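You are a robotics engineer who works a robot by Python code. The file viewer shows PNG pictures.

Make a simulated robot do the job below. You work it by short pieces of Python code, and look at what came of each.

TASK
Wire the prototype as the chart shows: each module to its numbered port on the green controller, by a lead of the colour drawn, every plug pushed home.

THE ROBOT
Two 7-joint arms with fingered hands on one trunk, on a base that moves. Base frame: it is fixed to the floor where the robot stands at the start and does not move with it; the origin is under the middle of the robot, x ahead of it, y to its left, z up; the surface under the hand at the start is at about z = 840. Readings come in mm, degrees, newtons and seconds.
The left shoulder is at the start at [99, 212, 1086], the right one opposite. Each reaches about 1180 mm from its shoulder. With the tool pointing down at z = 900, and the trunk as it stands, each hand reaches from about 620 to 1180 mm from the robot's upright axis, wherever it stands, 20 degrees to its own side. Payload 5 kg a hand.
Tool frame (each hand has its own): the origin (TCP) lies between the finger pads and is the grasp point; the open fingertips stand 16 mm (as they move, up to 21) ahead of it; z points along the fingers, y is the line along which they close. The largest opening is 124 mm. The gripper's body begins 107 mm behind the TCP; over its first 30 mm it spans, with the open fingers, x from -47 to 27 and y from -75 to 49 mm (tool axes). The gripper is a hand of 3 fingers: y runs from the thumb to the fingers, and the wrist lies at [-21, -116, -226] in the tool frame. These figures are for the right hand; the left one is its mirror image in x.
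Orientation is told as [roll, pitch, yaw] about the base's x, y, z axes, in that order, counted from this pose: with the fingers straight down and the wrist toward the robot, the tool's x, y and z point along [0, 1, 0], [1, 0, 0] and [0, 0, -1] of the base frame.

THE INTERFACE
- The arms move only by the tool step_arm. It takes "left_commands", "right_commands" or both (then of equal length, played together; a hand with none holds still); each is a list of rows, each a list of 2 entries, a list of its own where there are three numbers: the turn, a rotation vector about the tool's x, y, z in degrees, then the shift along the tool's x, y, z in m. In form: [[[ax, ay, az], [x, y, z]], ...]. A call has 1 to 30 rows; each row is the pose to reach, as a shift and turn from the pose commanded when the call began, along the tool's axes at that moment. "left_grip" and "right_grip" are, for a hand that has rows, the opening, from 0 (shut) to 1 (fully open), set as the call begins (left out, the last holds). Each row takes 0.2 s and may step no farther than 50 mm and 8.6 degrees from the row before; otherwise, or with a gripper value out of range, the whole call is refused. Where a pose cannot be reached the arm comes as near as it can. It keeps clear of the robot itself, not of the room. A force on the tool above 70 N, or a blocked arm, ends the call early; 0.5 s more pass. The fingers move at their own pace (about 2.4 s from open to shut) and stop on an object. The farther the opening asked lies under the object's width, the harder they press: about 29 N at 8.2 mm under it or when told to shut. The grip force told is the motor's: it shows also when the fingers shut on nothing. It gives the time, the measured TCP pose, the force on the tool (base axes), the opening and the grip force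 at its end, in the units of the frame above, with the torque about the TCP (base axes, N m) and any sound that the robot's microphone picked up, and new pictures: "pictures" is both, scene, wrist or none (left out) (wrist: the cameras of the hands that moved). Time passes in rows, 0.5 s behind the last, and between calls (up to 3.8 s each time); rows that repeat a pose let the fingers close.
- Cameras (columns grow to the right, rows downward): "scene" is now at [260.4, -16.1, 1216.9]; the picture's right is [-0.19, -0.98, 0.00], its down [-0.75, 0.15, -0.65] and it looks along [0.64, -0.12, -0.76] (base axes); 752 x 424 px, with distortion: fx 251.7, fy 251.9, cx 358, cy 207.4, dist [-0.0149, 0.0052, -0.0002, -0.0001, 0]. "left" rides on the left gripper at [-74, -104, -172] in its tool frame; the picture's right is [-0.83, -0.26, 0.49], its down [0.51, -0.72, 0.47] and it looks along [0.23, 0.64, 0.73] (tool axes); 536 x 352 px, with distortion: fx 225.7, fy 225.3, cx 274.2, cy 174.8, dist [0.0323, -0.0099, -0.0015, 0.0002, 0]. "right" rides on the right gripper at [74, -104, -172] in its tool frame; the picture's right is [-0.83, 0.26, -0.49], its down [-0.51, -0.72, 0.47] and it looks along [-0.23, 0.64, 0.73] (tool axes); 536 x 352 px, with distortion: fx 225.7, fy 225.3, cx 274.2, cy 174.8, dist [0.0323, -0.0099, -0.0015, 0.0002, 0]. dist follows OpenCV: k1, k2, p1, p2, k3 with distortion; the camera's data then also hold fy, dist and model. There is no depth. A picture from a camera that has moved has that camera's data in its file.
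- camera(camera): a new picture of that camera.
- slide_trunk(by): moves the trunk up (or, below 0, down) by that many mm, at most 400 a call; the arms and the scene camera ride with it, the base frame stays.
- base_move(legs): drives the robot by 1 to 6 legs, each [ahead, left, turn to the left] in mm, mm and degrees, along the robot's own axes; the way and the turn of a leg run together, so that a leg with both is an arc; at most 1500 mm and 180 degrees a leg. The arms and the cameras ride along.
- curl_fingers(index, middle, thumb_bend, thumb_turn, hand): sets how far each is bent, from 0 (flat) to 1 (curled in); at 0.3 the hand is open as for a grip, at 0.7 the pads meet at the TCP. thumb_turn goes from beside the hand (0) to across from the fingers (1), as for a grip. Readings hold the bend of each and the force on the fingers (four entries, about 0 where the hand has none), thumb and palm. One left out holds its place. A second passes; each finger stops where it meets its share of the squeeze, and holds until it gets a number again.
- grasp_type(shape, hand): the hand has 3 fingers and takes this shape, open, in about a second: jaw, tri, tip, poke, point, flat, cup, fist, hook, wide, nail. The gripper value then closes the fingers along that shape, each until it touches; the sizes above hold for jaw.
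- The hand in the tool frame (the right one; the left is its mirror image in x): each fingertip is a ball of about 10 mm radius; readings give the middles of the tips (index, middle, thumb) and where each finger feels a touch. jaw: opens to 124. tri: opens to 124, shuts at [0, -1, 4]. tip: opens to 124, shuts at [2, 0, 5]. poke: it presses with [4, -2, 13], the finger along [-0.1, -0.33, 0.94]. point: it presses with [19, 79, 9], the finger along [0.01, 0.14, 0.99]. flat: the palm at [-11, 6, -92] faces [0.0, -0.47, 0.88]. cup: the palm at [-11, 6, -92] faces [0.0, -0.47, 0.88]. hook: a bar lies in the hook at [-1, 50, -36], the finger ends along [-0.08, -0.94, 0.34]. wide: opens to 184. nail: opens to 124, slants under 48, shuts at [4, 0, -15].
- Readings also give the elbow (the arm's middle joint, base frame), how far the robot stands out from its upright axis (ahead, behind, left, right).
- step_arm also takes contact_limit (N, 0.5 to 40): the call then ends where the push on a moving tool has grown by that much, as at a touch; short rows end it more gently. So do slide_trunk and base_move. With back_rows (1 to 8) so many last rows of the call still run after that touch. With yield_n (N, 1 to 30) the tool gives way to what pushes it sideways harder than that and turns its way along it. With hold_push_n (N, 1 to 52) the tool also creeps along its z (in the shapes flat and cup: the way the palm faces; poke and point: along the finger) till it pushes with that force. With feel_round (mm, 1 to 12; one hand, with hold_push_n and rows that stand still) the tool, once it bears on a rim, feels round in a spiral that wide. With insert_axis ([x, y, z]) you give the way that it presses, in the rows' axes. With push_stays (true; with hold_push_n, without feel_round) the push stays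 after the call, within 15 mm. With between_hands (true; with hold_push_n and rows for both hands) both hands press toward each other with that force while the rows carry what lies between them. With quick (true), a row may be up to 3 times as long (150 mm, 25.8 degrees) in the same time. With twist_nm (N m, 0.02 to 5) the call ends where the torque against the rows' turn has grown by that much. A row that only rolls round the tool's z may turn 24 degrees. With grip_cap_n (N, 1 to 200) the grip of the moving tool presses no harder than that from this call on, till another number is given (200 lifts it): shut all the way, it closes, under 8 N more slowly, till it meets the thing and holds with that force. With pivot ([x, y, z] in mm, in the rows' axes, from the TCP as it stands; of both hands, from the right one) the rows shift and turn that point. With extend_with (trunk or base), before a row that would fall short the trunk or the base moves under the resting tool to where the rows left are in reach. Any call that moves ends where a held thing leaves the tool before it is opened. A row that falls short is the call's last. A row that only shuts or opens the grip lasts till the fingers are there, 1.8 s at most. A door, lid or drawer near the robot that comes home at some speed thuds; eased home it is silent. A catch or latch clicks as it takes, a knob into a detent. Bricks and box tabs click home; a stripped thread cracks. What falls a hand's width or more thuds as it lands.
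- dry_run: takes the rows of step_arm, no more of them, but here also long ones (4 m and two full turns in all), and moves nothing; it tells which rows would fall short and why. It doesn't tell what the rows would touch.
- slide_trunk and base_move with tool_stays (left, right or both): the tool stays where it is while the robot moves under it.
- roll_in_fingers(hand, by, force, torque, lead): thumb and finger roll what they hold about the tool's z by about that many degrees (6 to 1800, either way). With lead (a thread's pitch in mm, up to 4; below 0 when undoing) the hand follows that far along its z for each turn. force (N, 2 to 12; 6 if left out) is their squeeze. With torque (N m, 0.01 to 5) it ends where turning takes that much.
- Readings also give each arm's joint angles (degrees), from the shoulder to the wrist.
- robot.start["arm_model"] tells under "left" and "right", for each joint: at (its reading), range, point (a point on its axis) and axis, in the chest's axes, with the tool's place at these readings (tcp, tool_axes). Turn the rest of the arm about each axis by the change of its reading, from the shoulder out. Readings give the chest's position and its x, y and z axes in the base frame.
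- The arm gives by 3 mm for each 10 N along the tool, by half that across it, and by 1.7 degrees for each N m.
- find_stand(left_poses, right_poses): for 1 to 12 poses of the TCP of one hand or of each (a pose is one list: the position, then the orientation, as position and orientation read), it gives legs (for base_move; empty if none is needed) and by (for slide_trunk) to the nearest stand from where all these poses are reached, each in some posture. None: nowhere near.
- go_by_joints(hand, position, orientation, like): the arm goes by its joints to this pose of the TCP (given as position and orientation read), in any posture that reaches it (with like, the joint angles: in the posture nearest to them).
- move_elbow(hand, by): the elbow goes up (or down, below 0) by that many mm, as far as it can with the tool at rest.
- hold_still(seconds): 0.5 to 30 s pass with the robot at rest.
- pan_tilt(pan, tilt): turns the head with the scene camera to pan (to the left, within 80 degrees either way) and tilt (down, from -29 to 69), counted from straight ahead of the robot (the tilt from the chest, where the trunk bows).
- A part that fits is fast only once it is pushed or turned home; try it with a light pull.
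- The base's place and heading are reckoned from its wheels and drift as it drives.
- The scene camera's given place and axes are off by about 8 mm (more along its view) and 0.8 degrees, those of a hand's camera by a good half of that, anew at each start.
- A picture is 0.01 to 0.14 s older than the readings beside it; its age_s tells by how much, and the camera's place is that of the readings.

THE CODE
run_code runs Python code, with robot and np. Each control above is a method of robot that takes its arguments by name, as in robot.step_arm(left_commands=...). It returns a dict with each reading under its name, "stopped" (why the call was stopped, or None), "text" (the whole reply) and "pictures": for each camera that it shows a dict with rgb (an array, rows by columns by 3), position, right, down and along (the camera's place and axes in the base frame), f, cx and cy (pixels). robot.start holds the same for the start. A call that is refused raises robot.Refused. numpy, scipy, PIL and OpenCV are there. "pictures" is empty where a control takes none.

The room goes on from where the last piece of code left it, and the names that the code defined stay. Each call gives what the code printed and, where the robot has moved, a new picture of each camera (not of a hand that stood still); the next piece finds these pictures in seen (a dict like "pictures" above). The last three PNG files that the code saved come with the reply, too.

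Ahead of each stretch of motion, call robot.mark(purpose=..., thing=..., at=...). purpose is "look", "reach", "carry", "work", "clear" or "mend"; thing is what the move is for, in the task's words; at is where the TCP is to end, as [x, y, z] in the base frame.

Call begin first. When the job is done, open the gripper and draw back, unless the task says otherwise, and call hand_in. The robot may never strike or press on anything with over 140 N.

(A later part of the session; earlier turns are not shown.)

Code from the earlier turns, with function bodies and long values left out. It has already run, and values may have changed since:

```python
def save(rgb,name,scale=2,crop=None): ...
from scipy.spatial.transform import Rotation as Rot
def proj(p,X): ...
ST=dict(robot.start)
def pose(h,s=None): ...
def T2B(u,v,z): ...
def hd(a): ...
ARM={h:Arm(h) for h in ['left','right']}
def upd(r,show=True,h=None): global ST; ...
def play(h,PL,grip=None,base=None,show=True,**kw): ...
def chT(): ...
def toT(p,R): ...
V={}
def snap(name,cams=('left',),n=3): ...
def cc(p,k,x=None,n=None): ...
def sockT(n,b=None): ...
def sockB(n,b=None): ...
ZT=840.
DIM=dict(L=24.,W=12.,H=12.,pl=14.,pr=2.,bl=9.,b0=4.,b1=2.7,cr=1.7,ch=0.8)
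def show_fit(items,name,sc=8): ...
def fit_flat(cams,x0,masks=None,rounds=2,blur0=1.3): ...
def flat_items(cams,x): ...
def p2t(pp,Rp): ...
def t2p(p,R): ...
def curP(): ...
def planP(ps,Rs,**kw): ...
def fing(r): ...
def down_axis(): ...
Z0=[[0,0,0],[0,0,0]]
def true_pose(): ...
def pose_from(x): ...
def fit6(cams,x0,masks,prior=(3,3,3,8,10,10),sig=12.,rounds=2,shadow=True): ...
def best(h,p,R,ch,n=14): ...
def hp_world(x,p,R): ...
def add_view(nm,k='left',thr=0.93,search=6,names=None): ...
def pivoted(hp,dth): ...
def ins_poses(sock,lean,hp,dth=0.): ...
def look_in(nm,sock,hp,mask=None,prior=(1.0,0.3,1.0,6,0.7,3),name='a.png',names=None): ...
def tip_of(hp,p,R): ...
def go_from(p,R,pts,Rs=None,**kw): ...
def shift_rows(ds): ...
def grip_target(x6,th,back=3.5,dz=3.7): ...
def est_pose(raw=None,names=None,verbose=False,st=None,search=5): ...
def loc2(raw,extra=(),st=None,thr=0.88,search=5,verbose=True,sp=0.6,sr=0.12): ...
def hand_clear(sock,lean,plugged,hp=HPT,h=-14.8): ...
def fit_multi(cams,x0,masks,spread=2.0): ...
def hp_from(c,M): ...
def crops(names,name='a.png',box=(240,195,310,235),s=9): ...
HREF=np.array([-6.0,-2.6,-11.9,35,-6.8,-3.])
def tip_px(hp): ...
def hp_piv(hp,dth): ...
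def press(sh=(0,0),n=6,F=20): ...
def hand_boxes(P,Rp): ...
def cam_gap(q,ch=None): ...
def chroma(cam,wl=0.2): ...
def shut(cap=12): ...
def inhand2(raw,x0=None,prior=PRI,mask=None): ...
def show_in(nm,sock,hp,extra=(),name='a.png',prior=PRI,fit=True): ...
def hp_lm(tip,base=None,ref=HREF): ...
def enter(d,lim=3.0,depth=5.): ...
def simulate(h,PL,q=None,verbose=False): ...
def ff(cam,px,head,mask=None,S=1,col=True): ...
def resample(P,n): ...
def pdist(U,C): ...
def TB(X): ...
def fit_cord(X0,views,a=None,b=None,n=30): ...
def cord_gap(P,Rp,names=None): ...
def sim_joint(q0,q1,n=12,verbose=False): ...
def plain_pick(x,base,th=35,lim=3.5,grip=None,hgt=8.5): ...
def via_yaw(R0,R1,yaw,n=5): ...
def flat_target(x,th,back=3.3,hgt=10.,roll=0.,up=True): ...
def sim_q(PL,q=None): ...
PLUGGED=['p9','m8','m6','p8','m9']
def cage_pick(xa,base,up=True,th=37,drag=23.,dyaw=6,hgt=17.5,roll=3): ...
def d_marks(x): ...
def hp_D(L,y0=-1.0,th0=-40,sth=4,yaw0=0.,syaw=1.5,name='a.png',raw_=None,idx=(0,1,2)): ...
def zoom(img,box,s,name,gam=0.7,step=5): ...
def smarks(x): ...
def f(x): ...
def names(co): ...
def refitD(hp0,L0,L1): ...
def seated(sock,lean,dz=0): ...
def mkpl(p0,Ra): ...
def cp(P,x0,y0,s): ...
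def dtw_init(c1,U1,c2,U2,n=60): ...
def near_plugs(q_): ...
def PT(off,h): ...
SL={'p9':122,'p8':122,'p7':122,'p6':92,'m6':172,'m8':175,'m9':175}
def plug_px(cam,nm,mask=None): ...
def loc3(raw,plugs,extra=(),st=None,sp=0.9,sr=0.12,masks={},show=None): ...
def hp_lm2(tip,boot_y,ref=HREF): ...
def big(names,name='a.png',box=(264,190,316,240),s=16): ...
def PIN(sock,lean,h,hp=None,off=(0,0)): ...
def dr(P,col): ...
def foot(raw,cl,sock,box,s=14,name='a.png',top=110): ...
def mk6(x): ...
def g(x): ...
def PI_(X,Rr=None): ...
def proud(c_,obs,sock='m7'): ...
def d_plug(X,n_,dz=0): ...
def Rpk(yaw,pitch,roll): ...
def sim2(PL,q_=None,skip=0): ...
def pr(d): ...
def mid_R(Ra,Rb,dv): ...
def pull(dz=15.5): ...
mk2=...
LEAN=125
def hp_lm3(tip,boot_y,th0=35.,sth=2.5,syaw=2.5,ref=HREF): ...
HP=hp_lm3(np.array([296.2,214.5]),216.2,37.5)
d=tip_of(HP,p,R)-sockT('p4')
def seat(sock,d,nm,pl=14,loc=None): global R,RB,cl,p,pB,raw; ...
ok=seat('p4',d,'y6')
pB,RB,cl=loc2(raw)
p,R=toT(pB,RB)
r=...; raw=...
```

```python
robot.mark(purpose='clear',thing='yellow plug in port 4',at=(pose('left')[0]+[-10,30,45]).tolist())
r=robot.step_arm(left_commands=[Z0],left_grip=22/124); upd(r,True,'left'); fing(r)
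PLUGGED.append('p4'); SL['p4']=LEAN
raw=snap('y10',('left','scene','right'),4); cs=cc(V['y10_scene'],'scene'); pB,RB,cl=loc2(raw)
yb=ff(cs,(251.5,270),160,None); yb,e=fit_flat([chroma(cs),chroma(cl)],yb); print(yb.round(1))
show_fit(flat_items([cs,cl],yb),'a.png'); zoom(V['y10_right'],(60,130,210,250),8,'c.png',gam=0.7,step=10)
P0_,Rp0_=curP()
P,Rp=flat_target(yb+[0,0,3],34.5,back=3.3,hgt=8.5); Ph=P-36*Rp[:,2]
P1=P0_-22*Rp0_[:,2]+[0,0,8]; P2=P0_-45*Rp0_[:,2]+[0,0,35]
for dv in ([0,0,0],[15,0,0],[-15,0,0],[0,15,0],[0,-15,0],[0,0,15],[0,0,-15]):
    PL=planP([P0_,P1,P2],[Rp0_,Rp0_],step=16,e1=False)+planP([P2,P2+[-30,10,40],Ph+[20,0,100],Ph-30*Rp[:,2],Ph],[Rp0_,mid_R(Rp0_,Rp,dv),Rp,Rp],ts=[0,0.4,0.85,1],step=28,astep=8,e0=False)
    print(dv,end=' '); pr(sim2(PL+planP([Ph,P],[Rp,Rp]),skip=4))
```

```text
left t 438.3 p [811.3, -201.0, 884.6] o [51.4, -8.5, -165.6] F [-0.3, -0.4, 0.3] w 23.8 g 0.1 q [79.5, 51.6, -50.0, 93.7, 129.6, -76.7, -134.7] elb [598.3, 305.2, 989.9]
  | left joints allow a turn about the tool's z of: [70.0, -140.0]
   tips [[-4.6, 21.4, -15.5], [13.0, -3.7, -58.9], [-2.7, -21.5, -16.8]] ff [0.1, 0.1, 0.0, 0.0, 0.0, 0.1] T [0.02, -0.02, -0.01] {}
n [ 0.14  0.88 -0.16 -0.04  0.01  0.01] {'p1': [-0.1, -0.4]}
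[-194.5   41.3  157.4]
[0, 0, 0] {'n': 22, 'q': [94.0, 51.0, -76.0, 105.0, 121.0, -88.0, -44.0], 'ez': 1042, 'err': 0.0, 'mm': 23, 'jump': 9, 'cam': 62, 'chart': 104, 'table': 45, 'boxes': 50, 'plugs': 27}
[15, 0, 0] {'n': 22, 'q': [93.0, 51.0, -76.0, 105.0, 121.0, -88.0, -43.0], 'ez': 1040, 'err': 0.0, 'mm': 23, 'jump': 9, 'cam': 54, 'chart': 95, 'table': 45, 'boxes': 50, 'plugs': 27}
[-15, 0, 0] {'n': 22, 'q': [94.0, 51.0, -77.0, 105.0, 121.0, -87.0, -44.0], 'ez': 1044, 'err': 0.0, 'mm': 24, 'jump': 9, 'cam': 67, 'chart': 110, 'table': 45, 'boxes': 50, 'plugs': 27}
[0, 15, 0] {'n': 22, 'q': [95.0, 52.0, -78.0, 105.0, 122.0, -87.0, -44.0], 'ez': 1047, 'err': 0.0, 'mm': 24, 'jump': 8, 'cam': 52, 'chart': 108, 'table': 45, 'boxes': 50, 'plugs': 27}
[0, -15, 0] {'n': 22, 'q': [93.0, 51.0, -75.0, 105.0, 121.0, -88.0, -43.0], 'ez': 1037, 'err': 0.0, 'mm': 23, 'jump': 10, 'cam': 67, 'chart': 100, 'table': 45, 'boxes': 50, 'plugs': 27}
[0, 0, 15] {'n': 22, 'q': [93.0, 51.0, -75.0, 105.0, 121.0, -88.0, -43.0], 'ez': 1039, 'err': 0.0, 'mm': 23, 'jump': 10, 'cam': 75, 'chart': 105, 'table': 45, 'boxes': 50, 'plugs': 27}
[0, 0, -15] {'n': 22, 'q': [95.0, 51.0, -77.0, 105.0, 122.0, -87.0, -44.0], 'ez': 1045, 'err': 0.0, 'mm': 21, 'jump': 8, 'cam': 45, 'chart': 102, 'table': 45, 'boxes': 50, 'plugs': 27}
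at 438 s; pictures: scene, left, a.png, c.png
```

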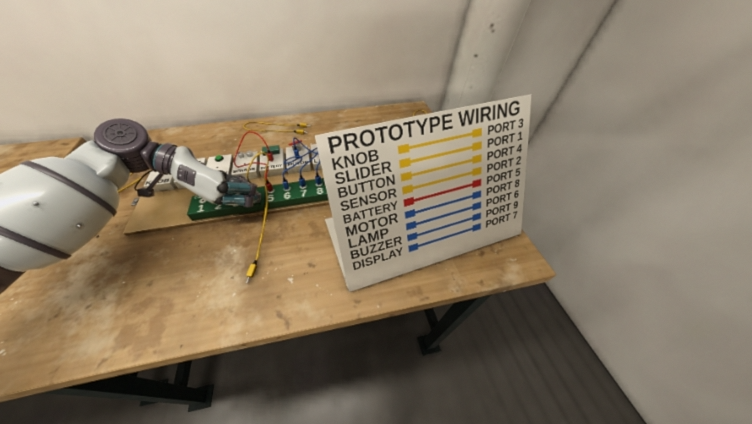

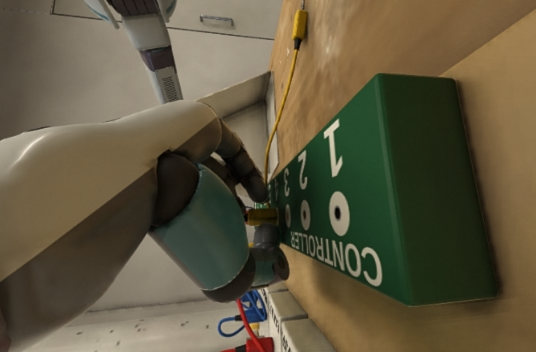

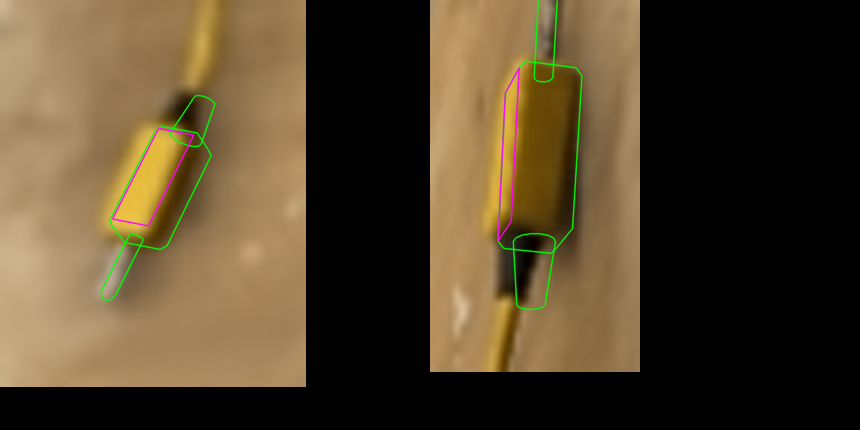

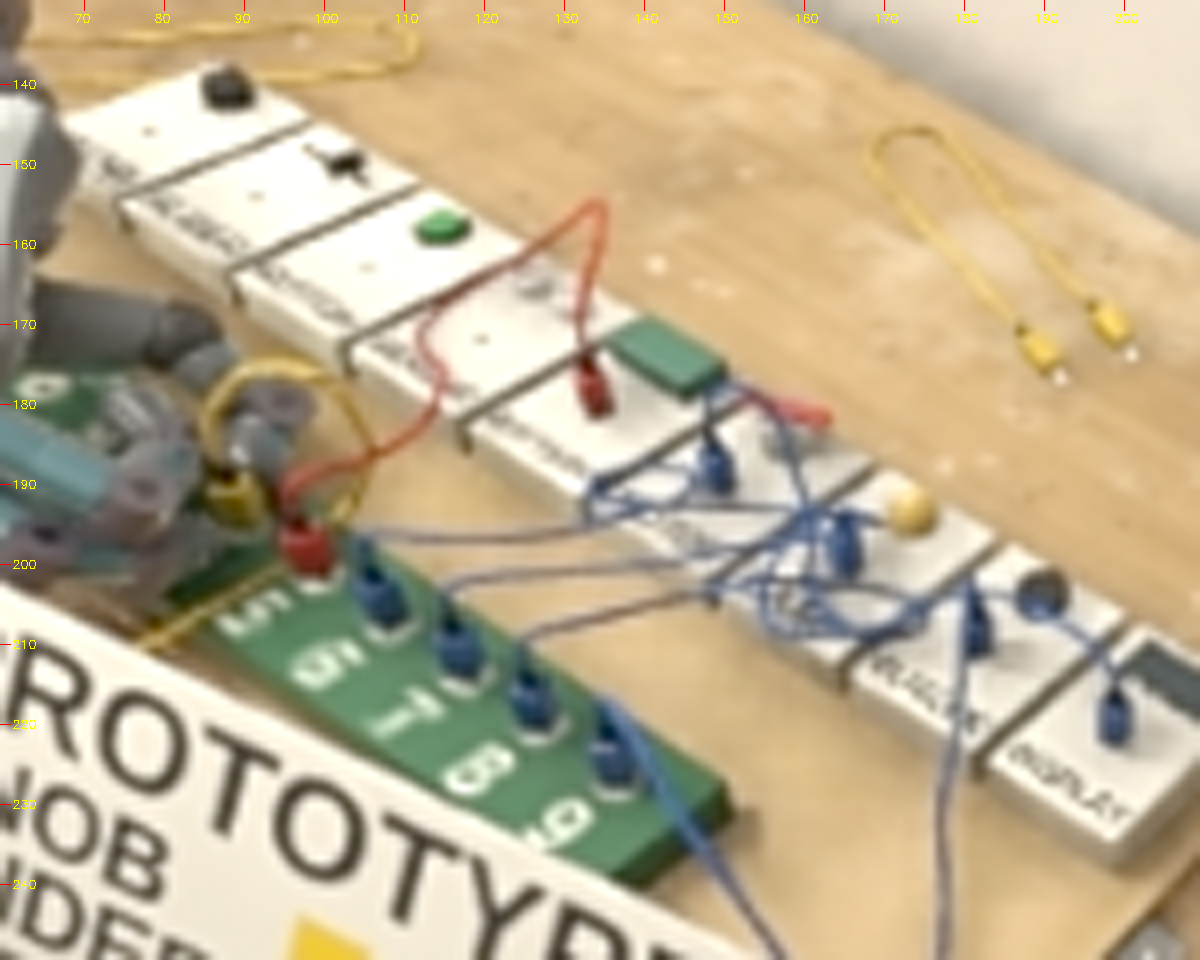

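```python
PL=planP([P0_,P1,P2],[Rp0_,Rp0_],step=16,e1=False)+planP([P2,P2+[-30,10,40],Ph+[20,0,100],Ph-30*Rp[:,2],Ph],[Rp0_,mid_R(Rp0_,Rp,[-5,0,12]),Rp,Rp],ts=[0,0.4,0.85,1],step=28,astep=8,e0=False)
robot.mark(purpose='reach',thing='yellow lead, second plug',at=T2B(*p2t(P,Rp)[0]).tolist())
r=play('left',PL,base=true_pose()); fing(r)
raw=snap('y11',('left','scene'),4); pB,RB,cl=loc2(raw); cs=cc(V['y11_scene'],'scene')
zoom(raw,(240,185,330,260),11,'b.png',gam=0.8)
x6=fit6([chroma(cl)],[yb[0],yb[1]+1,ZT+6.5,yb[2],-5,0],[mk2],prior=(3,3,0.7,8,5,8)); print(x6.round(1))
show_fit([(cl,*pose_from(x6),DIM),(cs,*pose_from(x6),DIM)],'a.png')
```

```text
left t 442.8 p [641.1, -146.0, 865.3] o [-34.5, -0.4, -123.7] F [0.3, 0.2, -0.6] w 23.7 g 0.0 q [95.4, 49.5, -73.9, 103.5, 122.4, -90.4, -41.8] elb [643.8, 272.6, 1047.5]
  | left joints allow a turn about the tool's z of: [120.0, -230.0]
   tips [[-5.8, 21.4, -14.6], [12.8, -4.2, -56.6], [-2.7, -21.5, -16.8]] ff [0.0, 0.0, 0.0, 0.0, 0.0, 0.0] T [-0.02, -0.06, -0.01] {}
no sockets
[-195.9   40.9  847.5  160.2   -7.8    4.6]
at 443 s; pictures: scene, left, b.png, a.png
```

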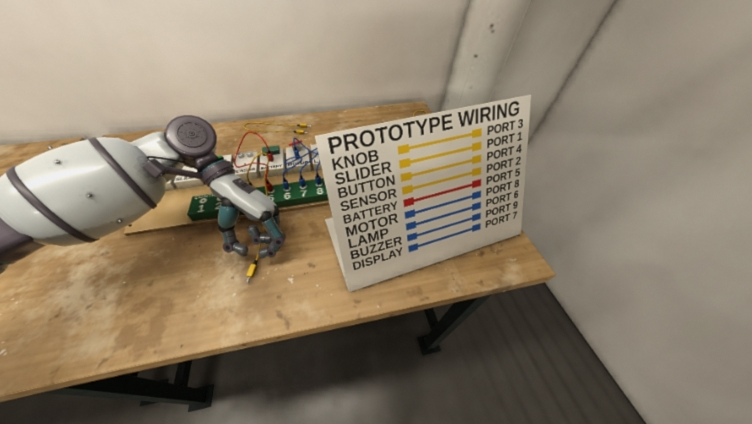

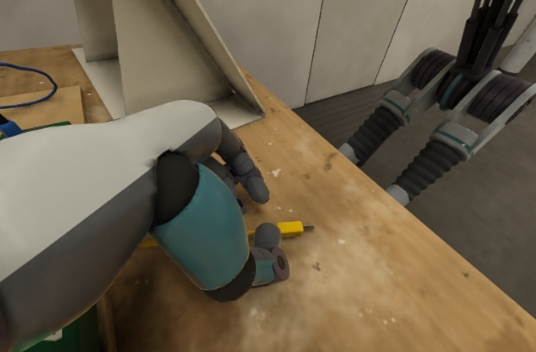

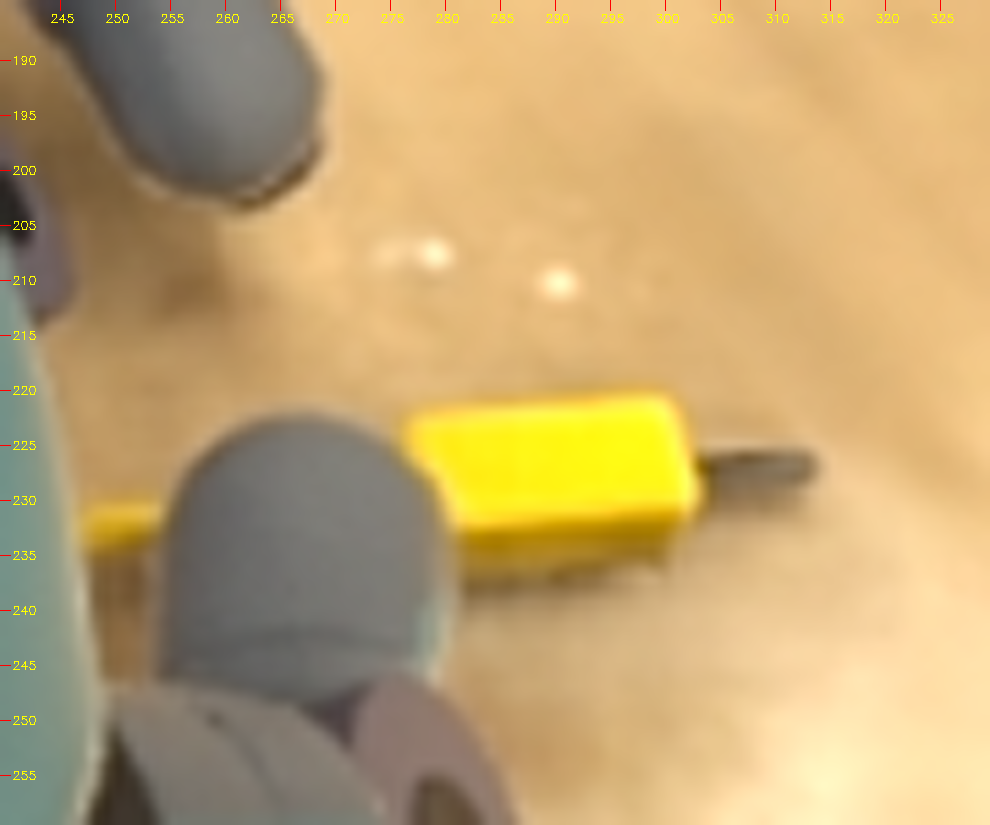

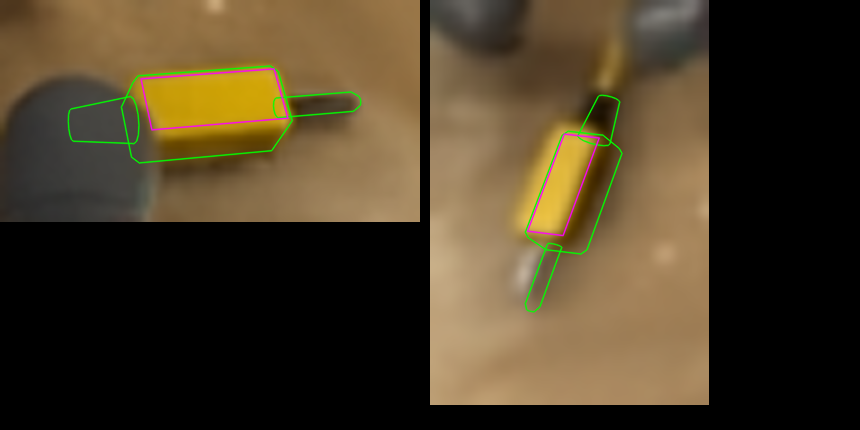

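```python
xg=x6.copy(); xg[3]+=3
P,Rp=grip_target(xg,27.5,back=4.3,dz=2.8); P0_,Rp0_=t2p(*toT(pB,RB)); print(P.round(1))
PL=planP([P0_,P+[0,0,5]-6*Rp[:,2],P],[Rp0_,Rp,Rp],ts=[0,0.6,1],step=10); pr(sim2(PL))
r=play('left',PL,base=(pB,RB),contact_limit=3.5); fing(r)
raw=snap('y12',('left',),4); zoom(raw,(235,170,335,250),9,'a.png',gam=0.8)
```

```text
[-190.6   39.3  850.5]
{'n': 6, 'q': [92.0, 54.0, -73.0, 110.0, 117.0, -82.0, -44.0], 'ez': 1045, 'err': 0.0, 'mm': 25, 'jump': 2, 'cam': 75, 'chart': 117, 'table': 50, 'boxes': 68, 'plugs': 55}
left t 444.6 p [628.2, -133.6, 834.9] o [-27.5, -0.9, -120.7] F [1.2, 0.2, 2.4] w 23.7 g 0.0 q [92.7, 54.4, -74.0, 109.5, 117.9, -82.2, -44.3] elb [618.7, 313.1, 1048.7]
  | left joints allow a turn about the tool's z of: [140.0, -220.0]
   tips [[-5.8, 21.4, -14.6], [12.8, -4.2, -56.6], [-2.7, -21.5, -16.8]] ff [0.1, 0.0, 0.1, 0.0, 2.8, 0.1] T [0.08, -0.07, -0.02] {'left_touch': [None, None, [4.6, -23.8, -7.3]]}
at 445 s; pictures: scene, left, a.png
```

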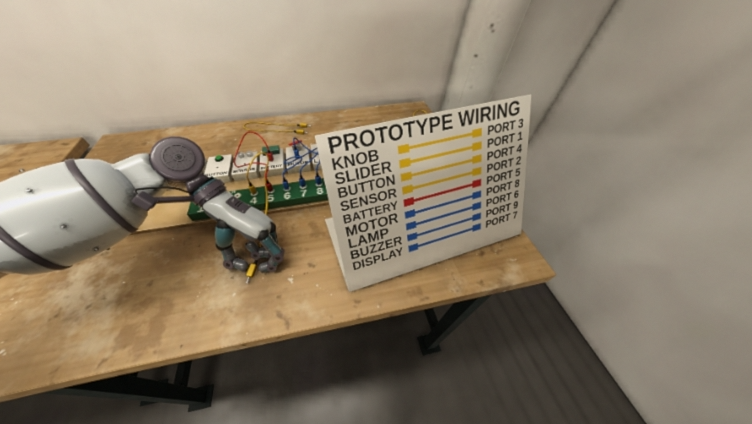

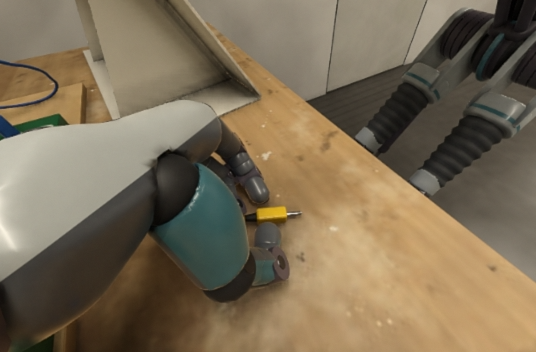

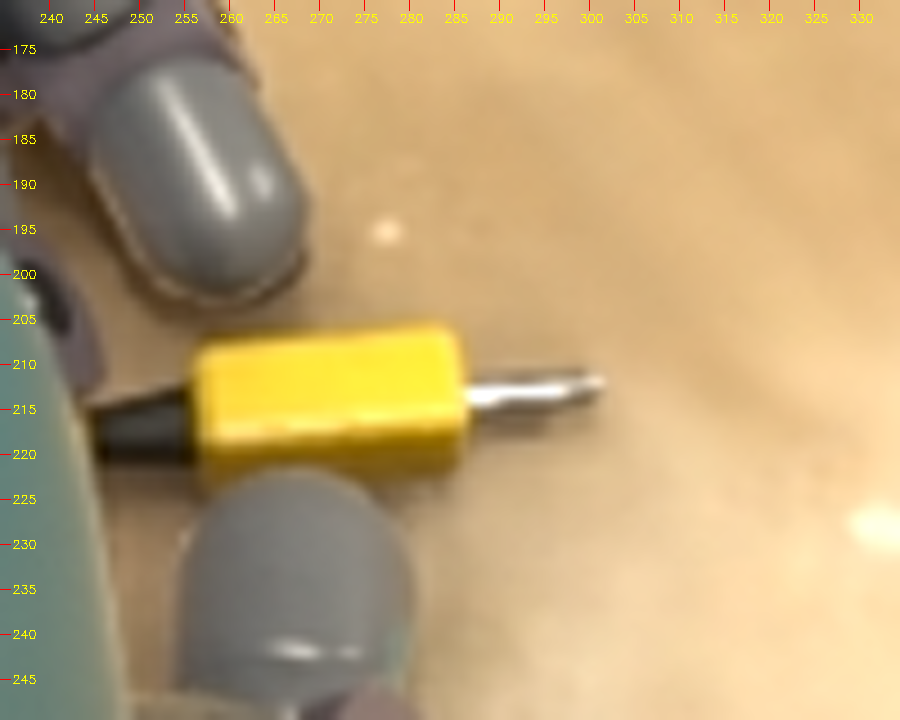

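```python
r=shut()
raw=snap('y13',('left',),4); zoom(raw,(235,180,325,240),10,'a.png',gam=0.8)
P0_,Rp0_=curP()
for LEAN in (160,170):
    Pf,Rf=PIN('m3',LEAN,20,HREF)
    for dv in ([0,0,0],[0,20,0],[20,0,0],[-20,0,0]):
        PL=planP([P0_,P0_+[5,0,70],P0_+[50,10,220],[20,110,1090],Pf+[-8,-4,80],Pf],[Rp0_,Rp0_,mid_R(Rp0_,Rf,dv),Rf,Rf],ts=[0,0.08,0.48,0.88,1],step=26,astep=8)
        print(LEAN,dv,end=' '); pr(sim2(PL+planP([Pf,Pf-[0,0,38]],[Rf,Rf]),skip=3))
```

```text
left t 446.9 p [626.3, -134.0, 835.4] o [-27.5, -0.9, -120.7] F [0.2, 1.2, 2.9] w 7.2 g 12.2 q [92.6, 54.4, -74.0, 109.5, 117.8, -82.1, -44.3] elb [619.6, 310.6, 1044.6]
  | left joints allow a turn about the tool's z of: [140.0, -220.0]
   tips [[-5.7, 11.5, -15.8], [12.4, -2.4, -71.0], [-2.6, -15.3, -16.5]] ff [8.3, 0.1, 0.0, 0.1, 11.0, 0.1] T [0.05, -0.04, 0.02] {'left_touch': [[-4.0, 4.0, -13.1], None, [-1.3, -11.3, -12.4]]}
160 [0, 0, 0] {'n': 26, 'q': [77.0, 57.0, -47.0, 91.0, 124.0, -50.0, -125.0], 'ez': 1003, 'err': 0.0, 'mm': 27, 'jump': 8, 'cam': 76, 'chart': 107, 'table': 51, 'boxes': 1, 'feat': 11, 'plugs': 79}
160 [0, 20, 0] {'n': 26, 'q': [76.0, 57.0, -46.0, 91.0, 123.0, -50.0, -125.0], 'ez': 999, 'err': 0.0, 'mm': 28, 'jump': 9, 'cam': 65, 'chart': 109, 'table': 51, 'boxes': 1, 'feat': 11, 'plugs': 79}
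160 [20, 0, 0] {'n': 26, 'q': [77.0, 57.0, -47.0, 91.0, 124.0, -50.0, -126.0], 'ez': 1005, 'err': 0.0, 'mm': 25, 'jump': 10, 'cam': 65, 'chart': 96, 'table': 51, 'boxes': 1, 'feat': 11, 'plugs': 79}
160 [-20, 0, 0] {'n': 26, 'q': [77.0, 57.0, -47.0, 91.0, 124.0, -50.0, -125.0], 'ez': 1004, 'err': 0.0, 'mm': 27, 'jump': 5, 'cam': 81, 'chart': 113, 'table': 51, 'boxes': 1, 'feat': 11, 'plugs': 79}
170 [0, 0, 0] {'n': 26, 'q': [76.0, 60.0, -50.0, 97.0, 117.0, -37.0, -114.0], 'ez': 1015, 'err': 0.0, 'mm': 26, 'jump': 7, 'cam': 81, 'chart': 106, 'table': 51, 'boxes': 1, 'feat': 16, 'plugs': 72}
170 [0, 20, 0] {'n': 26, 'q': [76.0, 60.0, -49.0, 97.0, 116.0, -38.0, -114.0], 'ez': 1013, 'err': 0.0, 'mm': 30, 'jump': 8, 'cam': 71, 'chart': 108, 'table': 51, 'boxes': 1, 'feat': 16, 'plugs': 72}
170 [20, 0, 0] {'n': 26, 'q': [77.0, 60.0, -50.0, 97.0, 117.0, -37.0, -114.0], 'ez': 1017, 'err': 0.0, 'mm': 26, 'jump': 10, 'cam': 72, 'chart': 95, 'table': 51, 'boxes': 1, 'feat': 16, 'plugs': 72}
170 [-20, 0, 0] {'n': 26, 'q': [76.0, 60.0, -50.0, 97.0, 117.0, -37.0, -114.0], 'ez': 1016, 'err': 0.0, 'mm': 26, 'jump': 5, 'cam': 82, 'chart': 113, 'table': 51, 'boxes': 1, 'feat': 16, 'plugs': 72}
at 447 s; pictures: scene, left, a.png
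```

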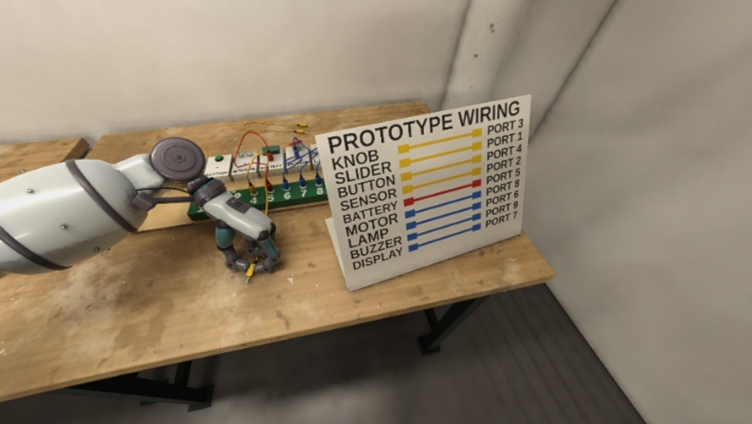

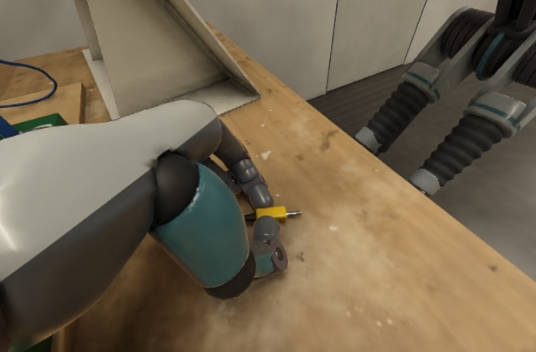

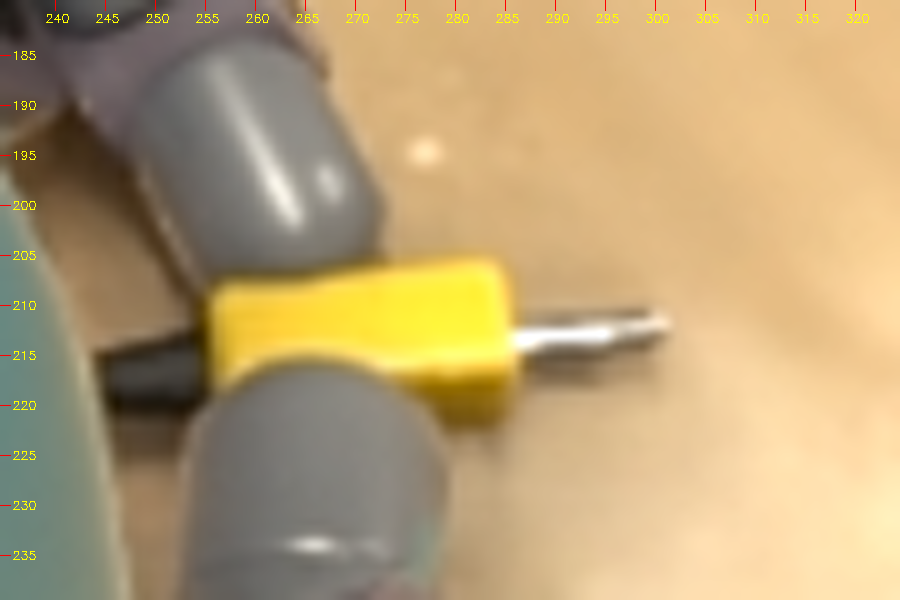

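```python
LEAN=165; HP=hp_lm3(np.array([301.3,212.0]),217.3,35); Pf,Rf=PIN('m3',LEAN,20,HP)
PL=planP([P0_,P0_+[5,0,70],P0_+[50,10,220],[20,110,1090],Pf+[-8,-4,80],Pf],[Rp0_,Rp0_,mid_R(Rp0_,Rf,[-15,0,0]),Rf,Rf],ts=[0,0.08,0.48,0.88,1],step=26,astep=8)
pr(sim2(PL,skip=3))
robot.mark(purpose='carry',thing='yellow lead, second plug to the BUTTON',at=T2B(*p2t(*PIN('m3',LEAN,-14.8,HP))[0]).tolist())
r=play('left',PL,base=true_pose()); fing(r)
raw=snap('y14',('left','right'),4)
save(raw['rgb'],'a.png',2); zoom(raw,(240,180,350,250),11,'b.png',gam=0.7); zoom(V['y14_right'],(40,110,190,230),8,'c.png',gam=0.7,step=10)
```

```text
lm3 [ 2.1  0.1 -0.4  0.2  0.5] [ -7.7  -2.7 -10.8  34.6  -6.3  -3. ]
{'n': 24, 'q': [79.0, 60.0, -48.0, 96.0, 120.0, -44.0, -117.0], 'ez': 1025, 'err': 0.0, 'mm': 26, 'jump': 6, 'cam': 82, 'chart': 111, 'table': 90, 'boxes': 42, 'feat': 36, 'plugs': 88}
left t 452.3 p [967.5, -137.9, 926.3] o [55.5, -6.2, -125.7] F [0.5, 0.2, 1.1] w 6.3 g 5.6 q [78.9, 59.8, -47.6, 95.8, 119.2, -44.3, -116.4] elb [573.2, 362.7, 1023.1]
  | left joints allow a turn about the tool's z of: [200.0, -130.0]
   tips [[-5.8, 11.1, -14.4], [11.0, -3.2, -70.1], [-2.6, -16.8, -15.9]] ff [5.0, 0.1, 0.0, 0.0, 5.0, 0.0] T [0.0, 0.0, -0.01] {'left_touch': [[-4.9, 3.8, -14.4], None, [-4.7, -7.8, -16.2]]}
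at 452 s; pictures: scene, left, a.png, b.png, c.png
```

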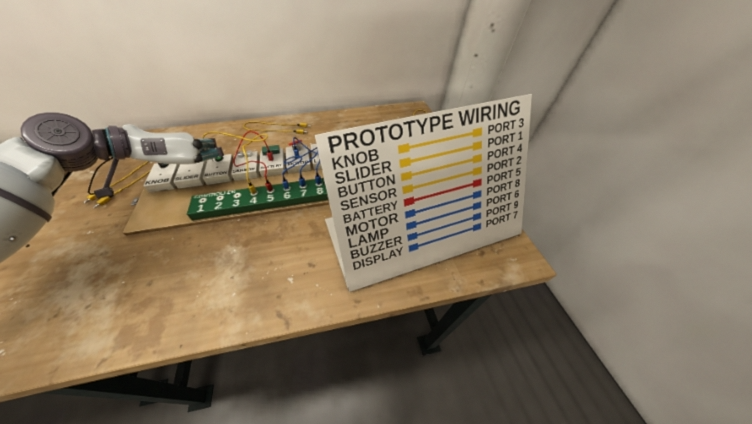

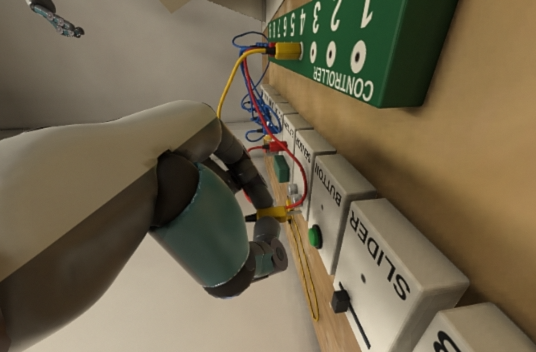

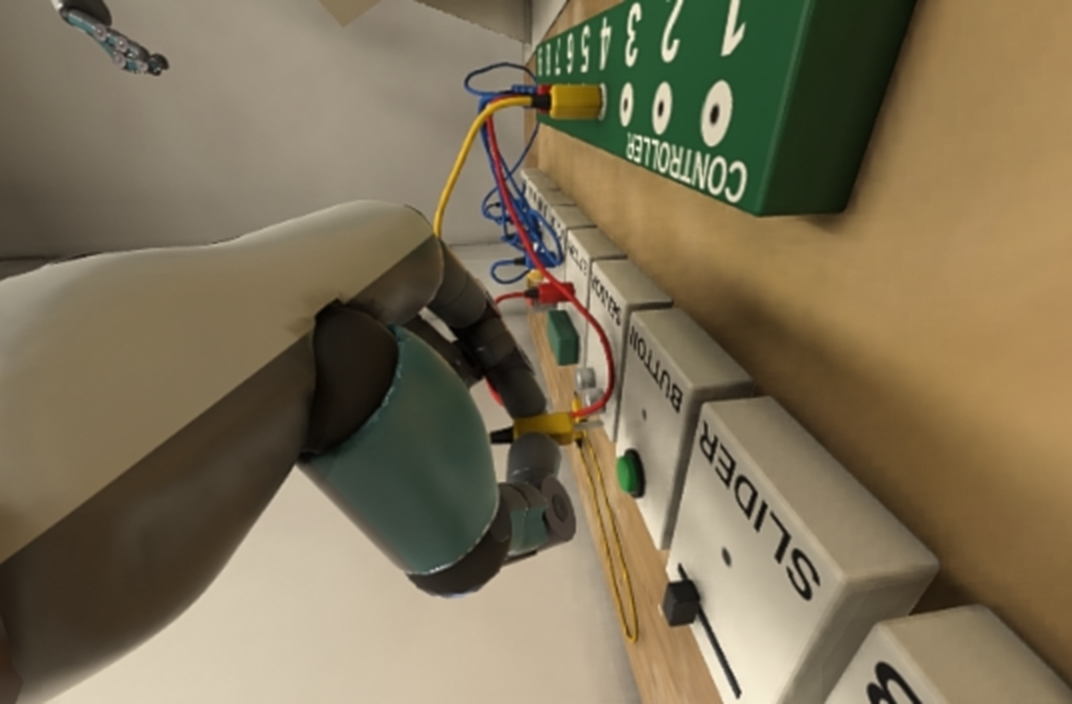

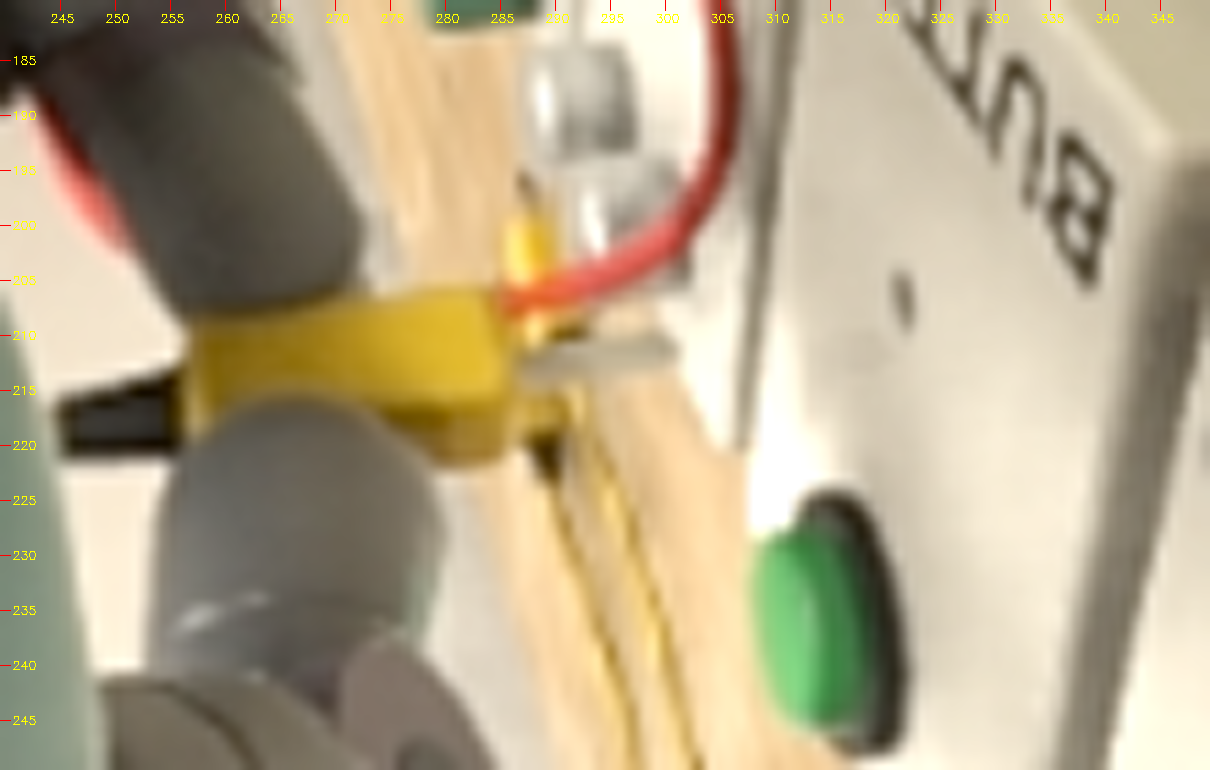

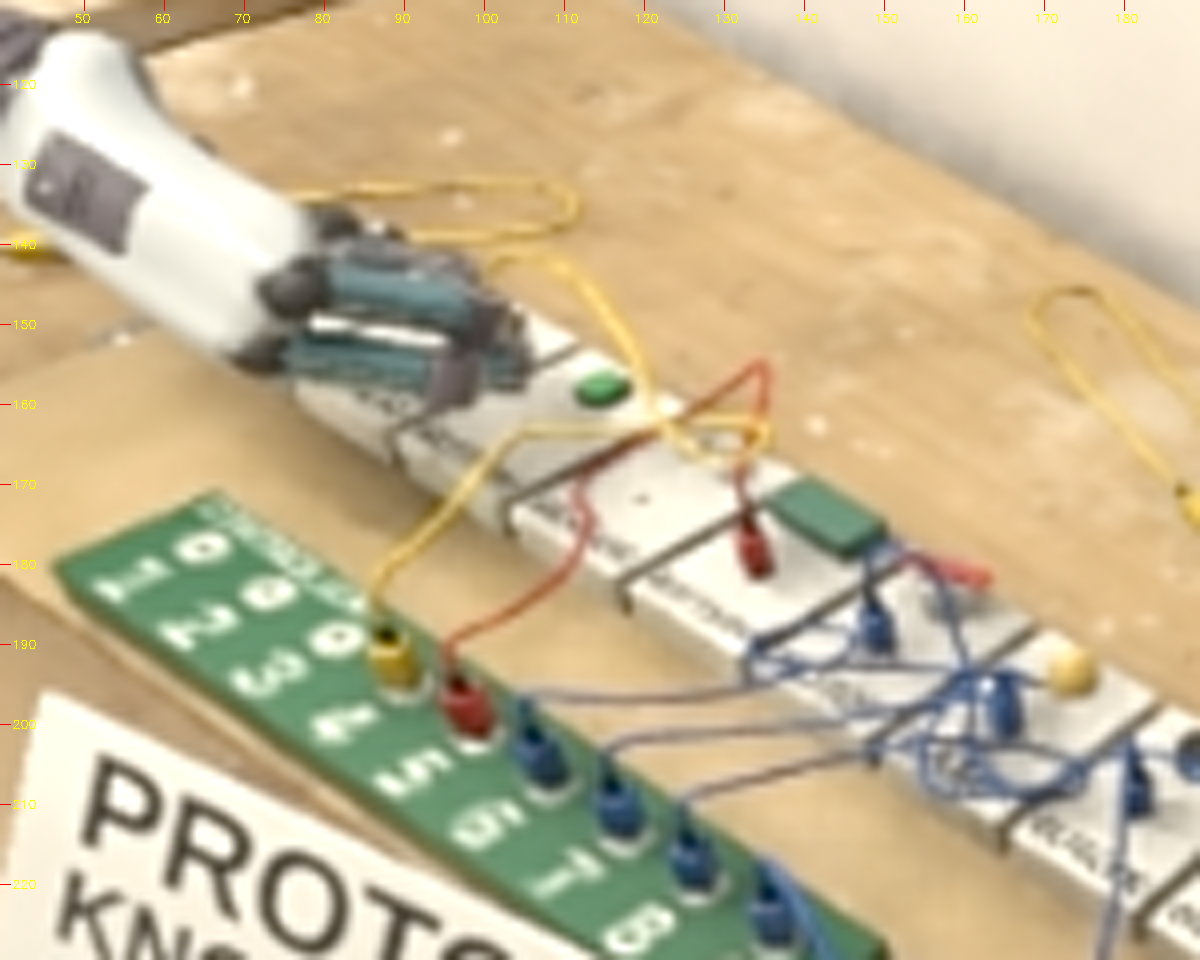

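```python
def align(sock,nm,tip,boot,th0=35,extra=(),h=3.5):
    global HP,raw,pB,RB,cl,p,R,d
    HP=hp_lm3(np.array(tip,float),boot,th0,sth=4)
    pB,RB,cl=loc2(raw,extra); p,R=toT(pB,RB)
    d=tip_of(HP,p,R)-sockT(sock); print(d.round(1),hp_world(HP,p,R)[1][:,0].round(3))
    P,Rp=PIN(sock,LEAN,h,HP); P0_,Rp0_=t2p(p,R); print((P-P0_).round(1),np.degrees(Rot.from_matrix(Rp@Rp0_.T).as_rotvec()).round(1))
    r=play('left',planP([P0_,P],[Rp0_,Rp],step=10),base=(pB,RB))
    raw=snap(nm,('left',),4); pB,RB,cl=loc2(raw); p,R=toT(pB,RB)
    d=tip_of(HP,p,R)-sockT(sock); print(d.round(1),hp_world(HP,p,R)[1][:,0].round(3),'hole px',proj(cl,[sockB(sock)]).round(1))
    big([nm],'a.png',box=(245,190,330,235),s=13)
align('m3','y15',(301.1,211.2),217.8,34)
```

```text
lm3 [ 1.7  0.  -2.4  0.1  0.8] [ -7.6  -2.7 -11.1  32.6  -5.9  -3. ]
n [ 0.16  1.76 -0.35 -0.1   0.05  0.06] {'p1': [0.1, -0.2], 'p3': [-0.1, 0.2], 'm2': [0.1, -0.2], 'm3': [-0.1, -0.2]}
[ 0.4  2.5 19.9] [-0.036  0.007 -0.999]
[ -1.6  -2.3 -16.4] [-0.4 -2.1  0. ]
left t 453.1 p [967.0, -138.6, 910.9] o [57.5, -5.9, -125.7] F [0.8, -0.3, -0.6] w 6.3 g 5.4 q [76.0, 59.5, -46.3, 96.0, 119.8, -42.4, -120.0] elb [562.1, 359.4, 1013.8]
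  | left joints allow a turn about the tool's z of: [200.0, -140.0]
n [-0.24  1.18 -0.11 -0.1  -0.02  0.04] {'p1': [-0.0, -0.1], 'm2': [0.1, -0.2]}
[0.2 1.  4.3] [ 0.001 -0.001 -1.   ] hole px [[305.5 209.7]]
at 453 s; pictures: scene, left, a.png
```

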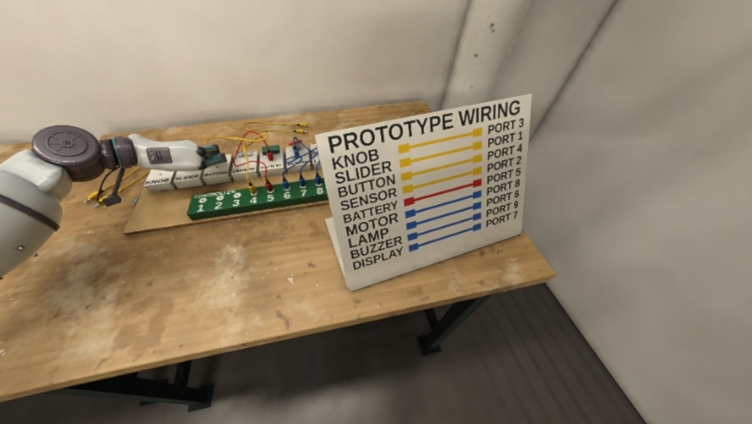

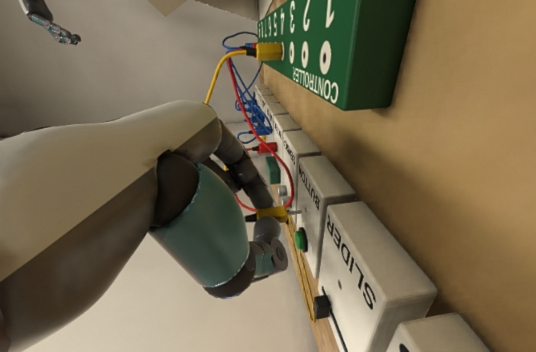

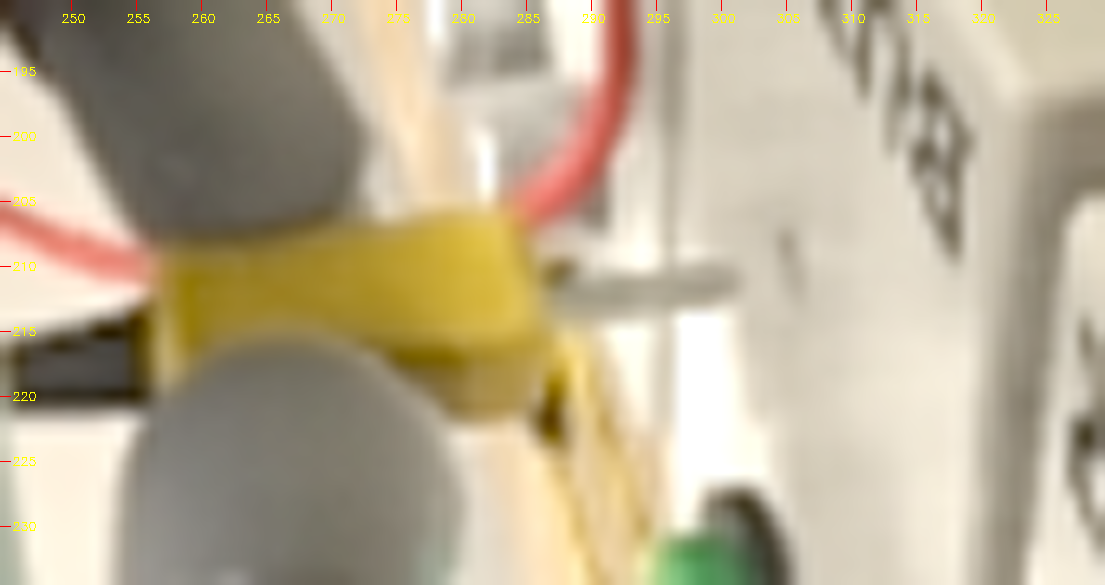

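```python
robot.mark(purpose='work',thing='yellow plug into the BUTTON module',at=T2B(*p2t(*PIN('m3',LEAN,-14.8,HP))[0]).tolist())
ok=seat('m3',d,'y16'); print(ok)
```

```text
left t 454.2 p [966.0, -140.6, 903.2] o [57.5, -5.9, -125.7] F [0.1, -1.2, 2.5] w 6.6 g 5.8 q [75.6, 59.3, -47.0, 95.7, 120.3, -41.8, -121.2] elb [561.2, 361.5, 1011.5]
  | left joints allow a turn about the tool's z of: [200.0, -140.0]
   tips [[-5.8, 11.1, -14.4], [11.0, -3.2, -70.1], [-3.2, -16.2, -16.2]] ff [5.1, 0.0, 0.0, 0.0, 5.3, 0.0] T [0.02, 0.03, -0.01] {'left_touch': [[-4.3, 3.8, -14.8], None, [-4.1, -8.5, -16.2]]}
depth 3.4
left t 456.3 p [963.5, -139.1, 887.5] o [57.8, -5.8, -125.8] F [2.1, 1.7, 22.6] w 5.5 g 29.5 q [73.7, 58.6, -46.2, 94.9, 120.5, -41.6, -123.0] elb [559.9, 356.3, 1000.9]
  | left joints allow a turn about the tool's z of: [210.0, -260.0] | heard: snap
   tips [[-5.8, 11.1, -14.4], [11.0, -3.2, -70.1], [0.8, -15.6, -18.3]] ff [25.8, 0.1, 0.1, 0.1, 28.8, 0.0] T [0.09, 0.21, -0.02] {'left_touch': [[-1.1, 3.2, -9.3], None, [1.6, -6.8, -10.4]]}
left t 457.2 p [963.6, -138.7, 889.3] o [57.2, -5.9, -125.9] F [-0.3, 3.8, -3.4] w 5.2 g 29.0 q [74.0, 58.7, -46.1, 95.3, 119.9, -41.9, -122.0] elb [561.1, 359.1, 1007.2]
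  | left joints allow a turn about the tool's z of: [200.0, -150.0]
   tips [[-5.8, 11.1, -14.4], [11.0, -3.2, -70.1], [0.8, -15.4, -17.1]] ff [24.5, 0.0, 0.0, 0.0, 27.9, 0.0] T [0.0, -0.07, -0.06] {'left_touch': [[-1.5, 4.3, -9.2], None, [0.8, -7.9, -10.8]]}
True
at 457 s; pictures: scene, left, a.png
```

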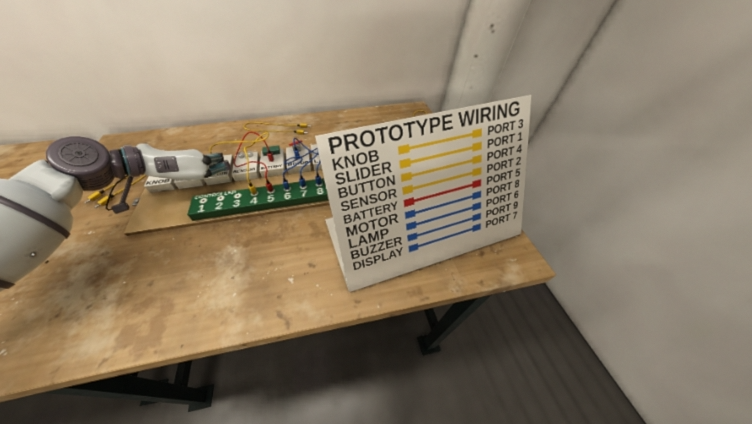

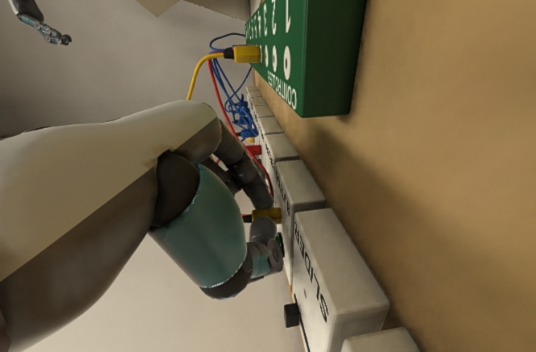

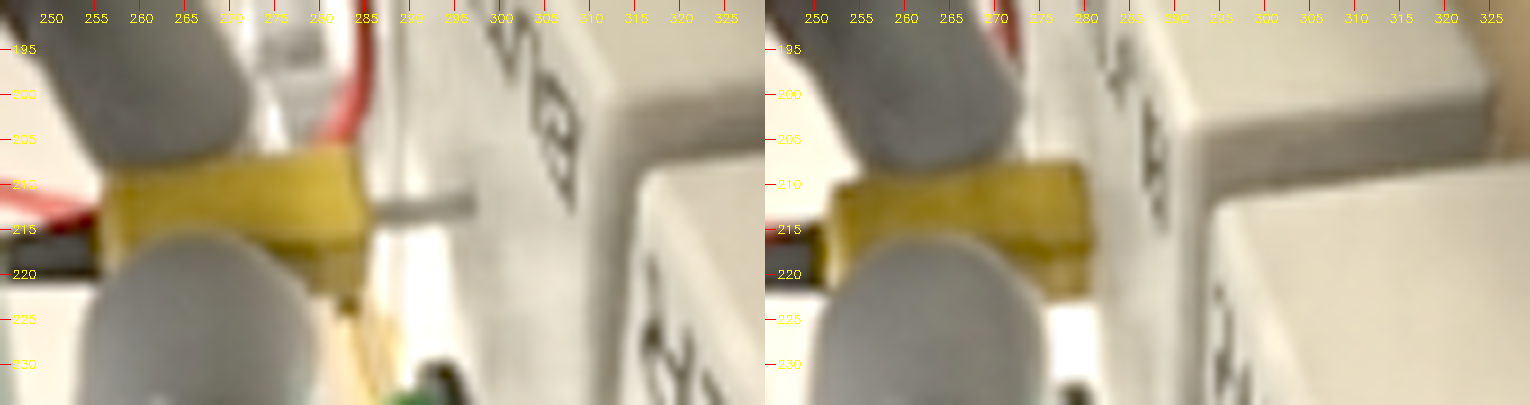

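```python
PLUGGED.append('m3'); SL['m3']=LEAN
print(ARM['left'].rng)
def rep2(nm,pp,Rp,h='left',n=25):
    b=best(h,*p2t(np.array(pp,float),Rp),chT(),n)
    print(nm,'-' if b is None else '%d q%s %s cam %s'%(b[0],b[1].round().astype(int).tolist(),{k:int(v) for k,v in b[2].items() if v<70},cam_gap(b[1],chT()) if h=='left' else ''))
Y2=[(83.8,430.9,135.4),(107,463.7,138.7)]; Y3=[(296.9,-83.8,-108.3),(334.8,-96.8,-108.5)]; Y4=[(168.5,-443,160.7),(153.7,-480.3,160.8)]
for nm,L in (('Y2',Y2),('Y3',Y3),('Y4',Y4)):
    for i,x in enumerate(L):
        for up in (True,False):
            for th in (35,):
                rep2('%s.%d up%d th%d'%(nm,i,up,th),*flat_target(x,th,hgt=10,up=up))
```

```text
[[ -66.  170.]
 [ -23.  147.]
 [-147.  147.]
 [   2.  144.]
 [-164.  164.]
 [-115.  115.]
 [-172.  172.]]
Y2.0 up1 th35 -
Y2.0 up0 th35 55 q[116, 55, -101, 86, 41, -98, 71] {'table': 45, 'boxes': 31, 'feat': 30} cam (81, -75)
Y2.1 up1 th35 -
Y2.1 up0 th35 41 q[102, 53, -80, 78, 31, -101, 62] {'table': 45, 'boxes': 34, 'feat': 16} cam (91, -62)
Y3.0 up1 th35 62 q[111, 25, -94, 54, 118, -35, 8] {'table': 47, 'boxes': 63, 'feat': 68, 'plugs': 48} cam (104, -36)
Y3.0 up0 th35 -
Y3.1 up1 th35 37 q[98, 14, -53, 39, 86, -51, 3] {'table': 47, 'wall': 47, 'boxes': 58, 'feat': 47, 'plugs': 25} cam (109, -18)
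Y3.1 up0 th35 -
Y4.0 up1 th35 -
Y4.0 up0 th35 -
Y4.1 up1 th35 -
Y4.1 up0 th35 -
at 457 s; pictures: none, as the robot has not moved
```

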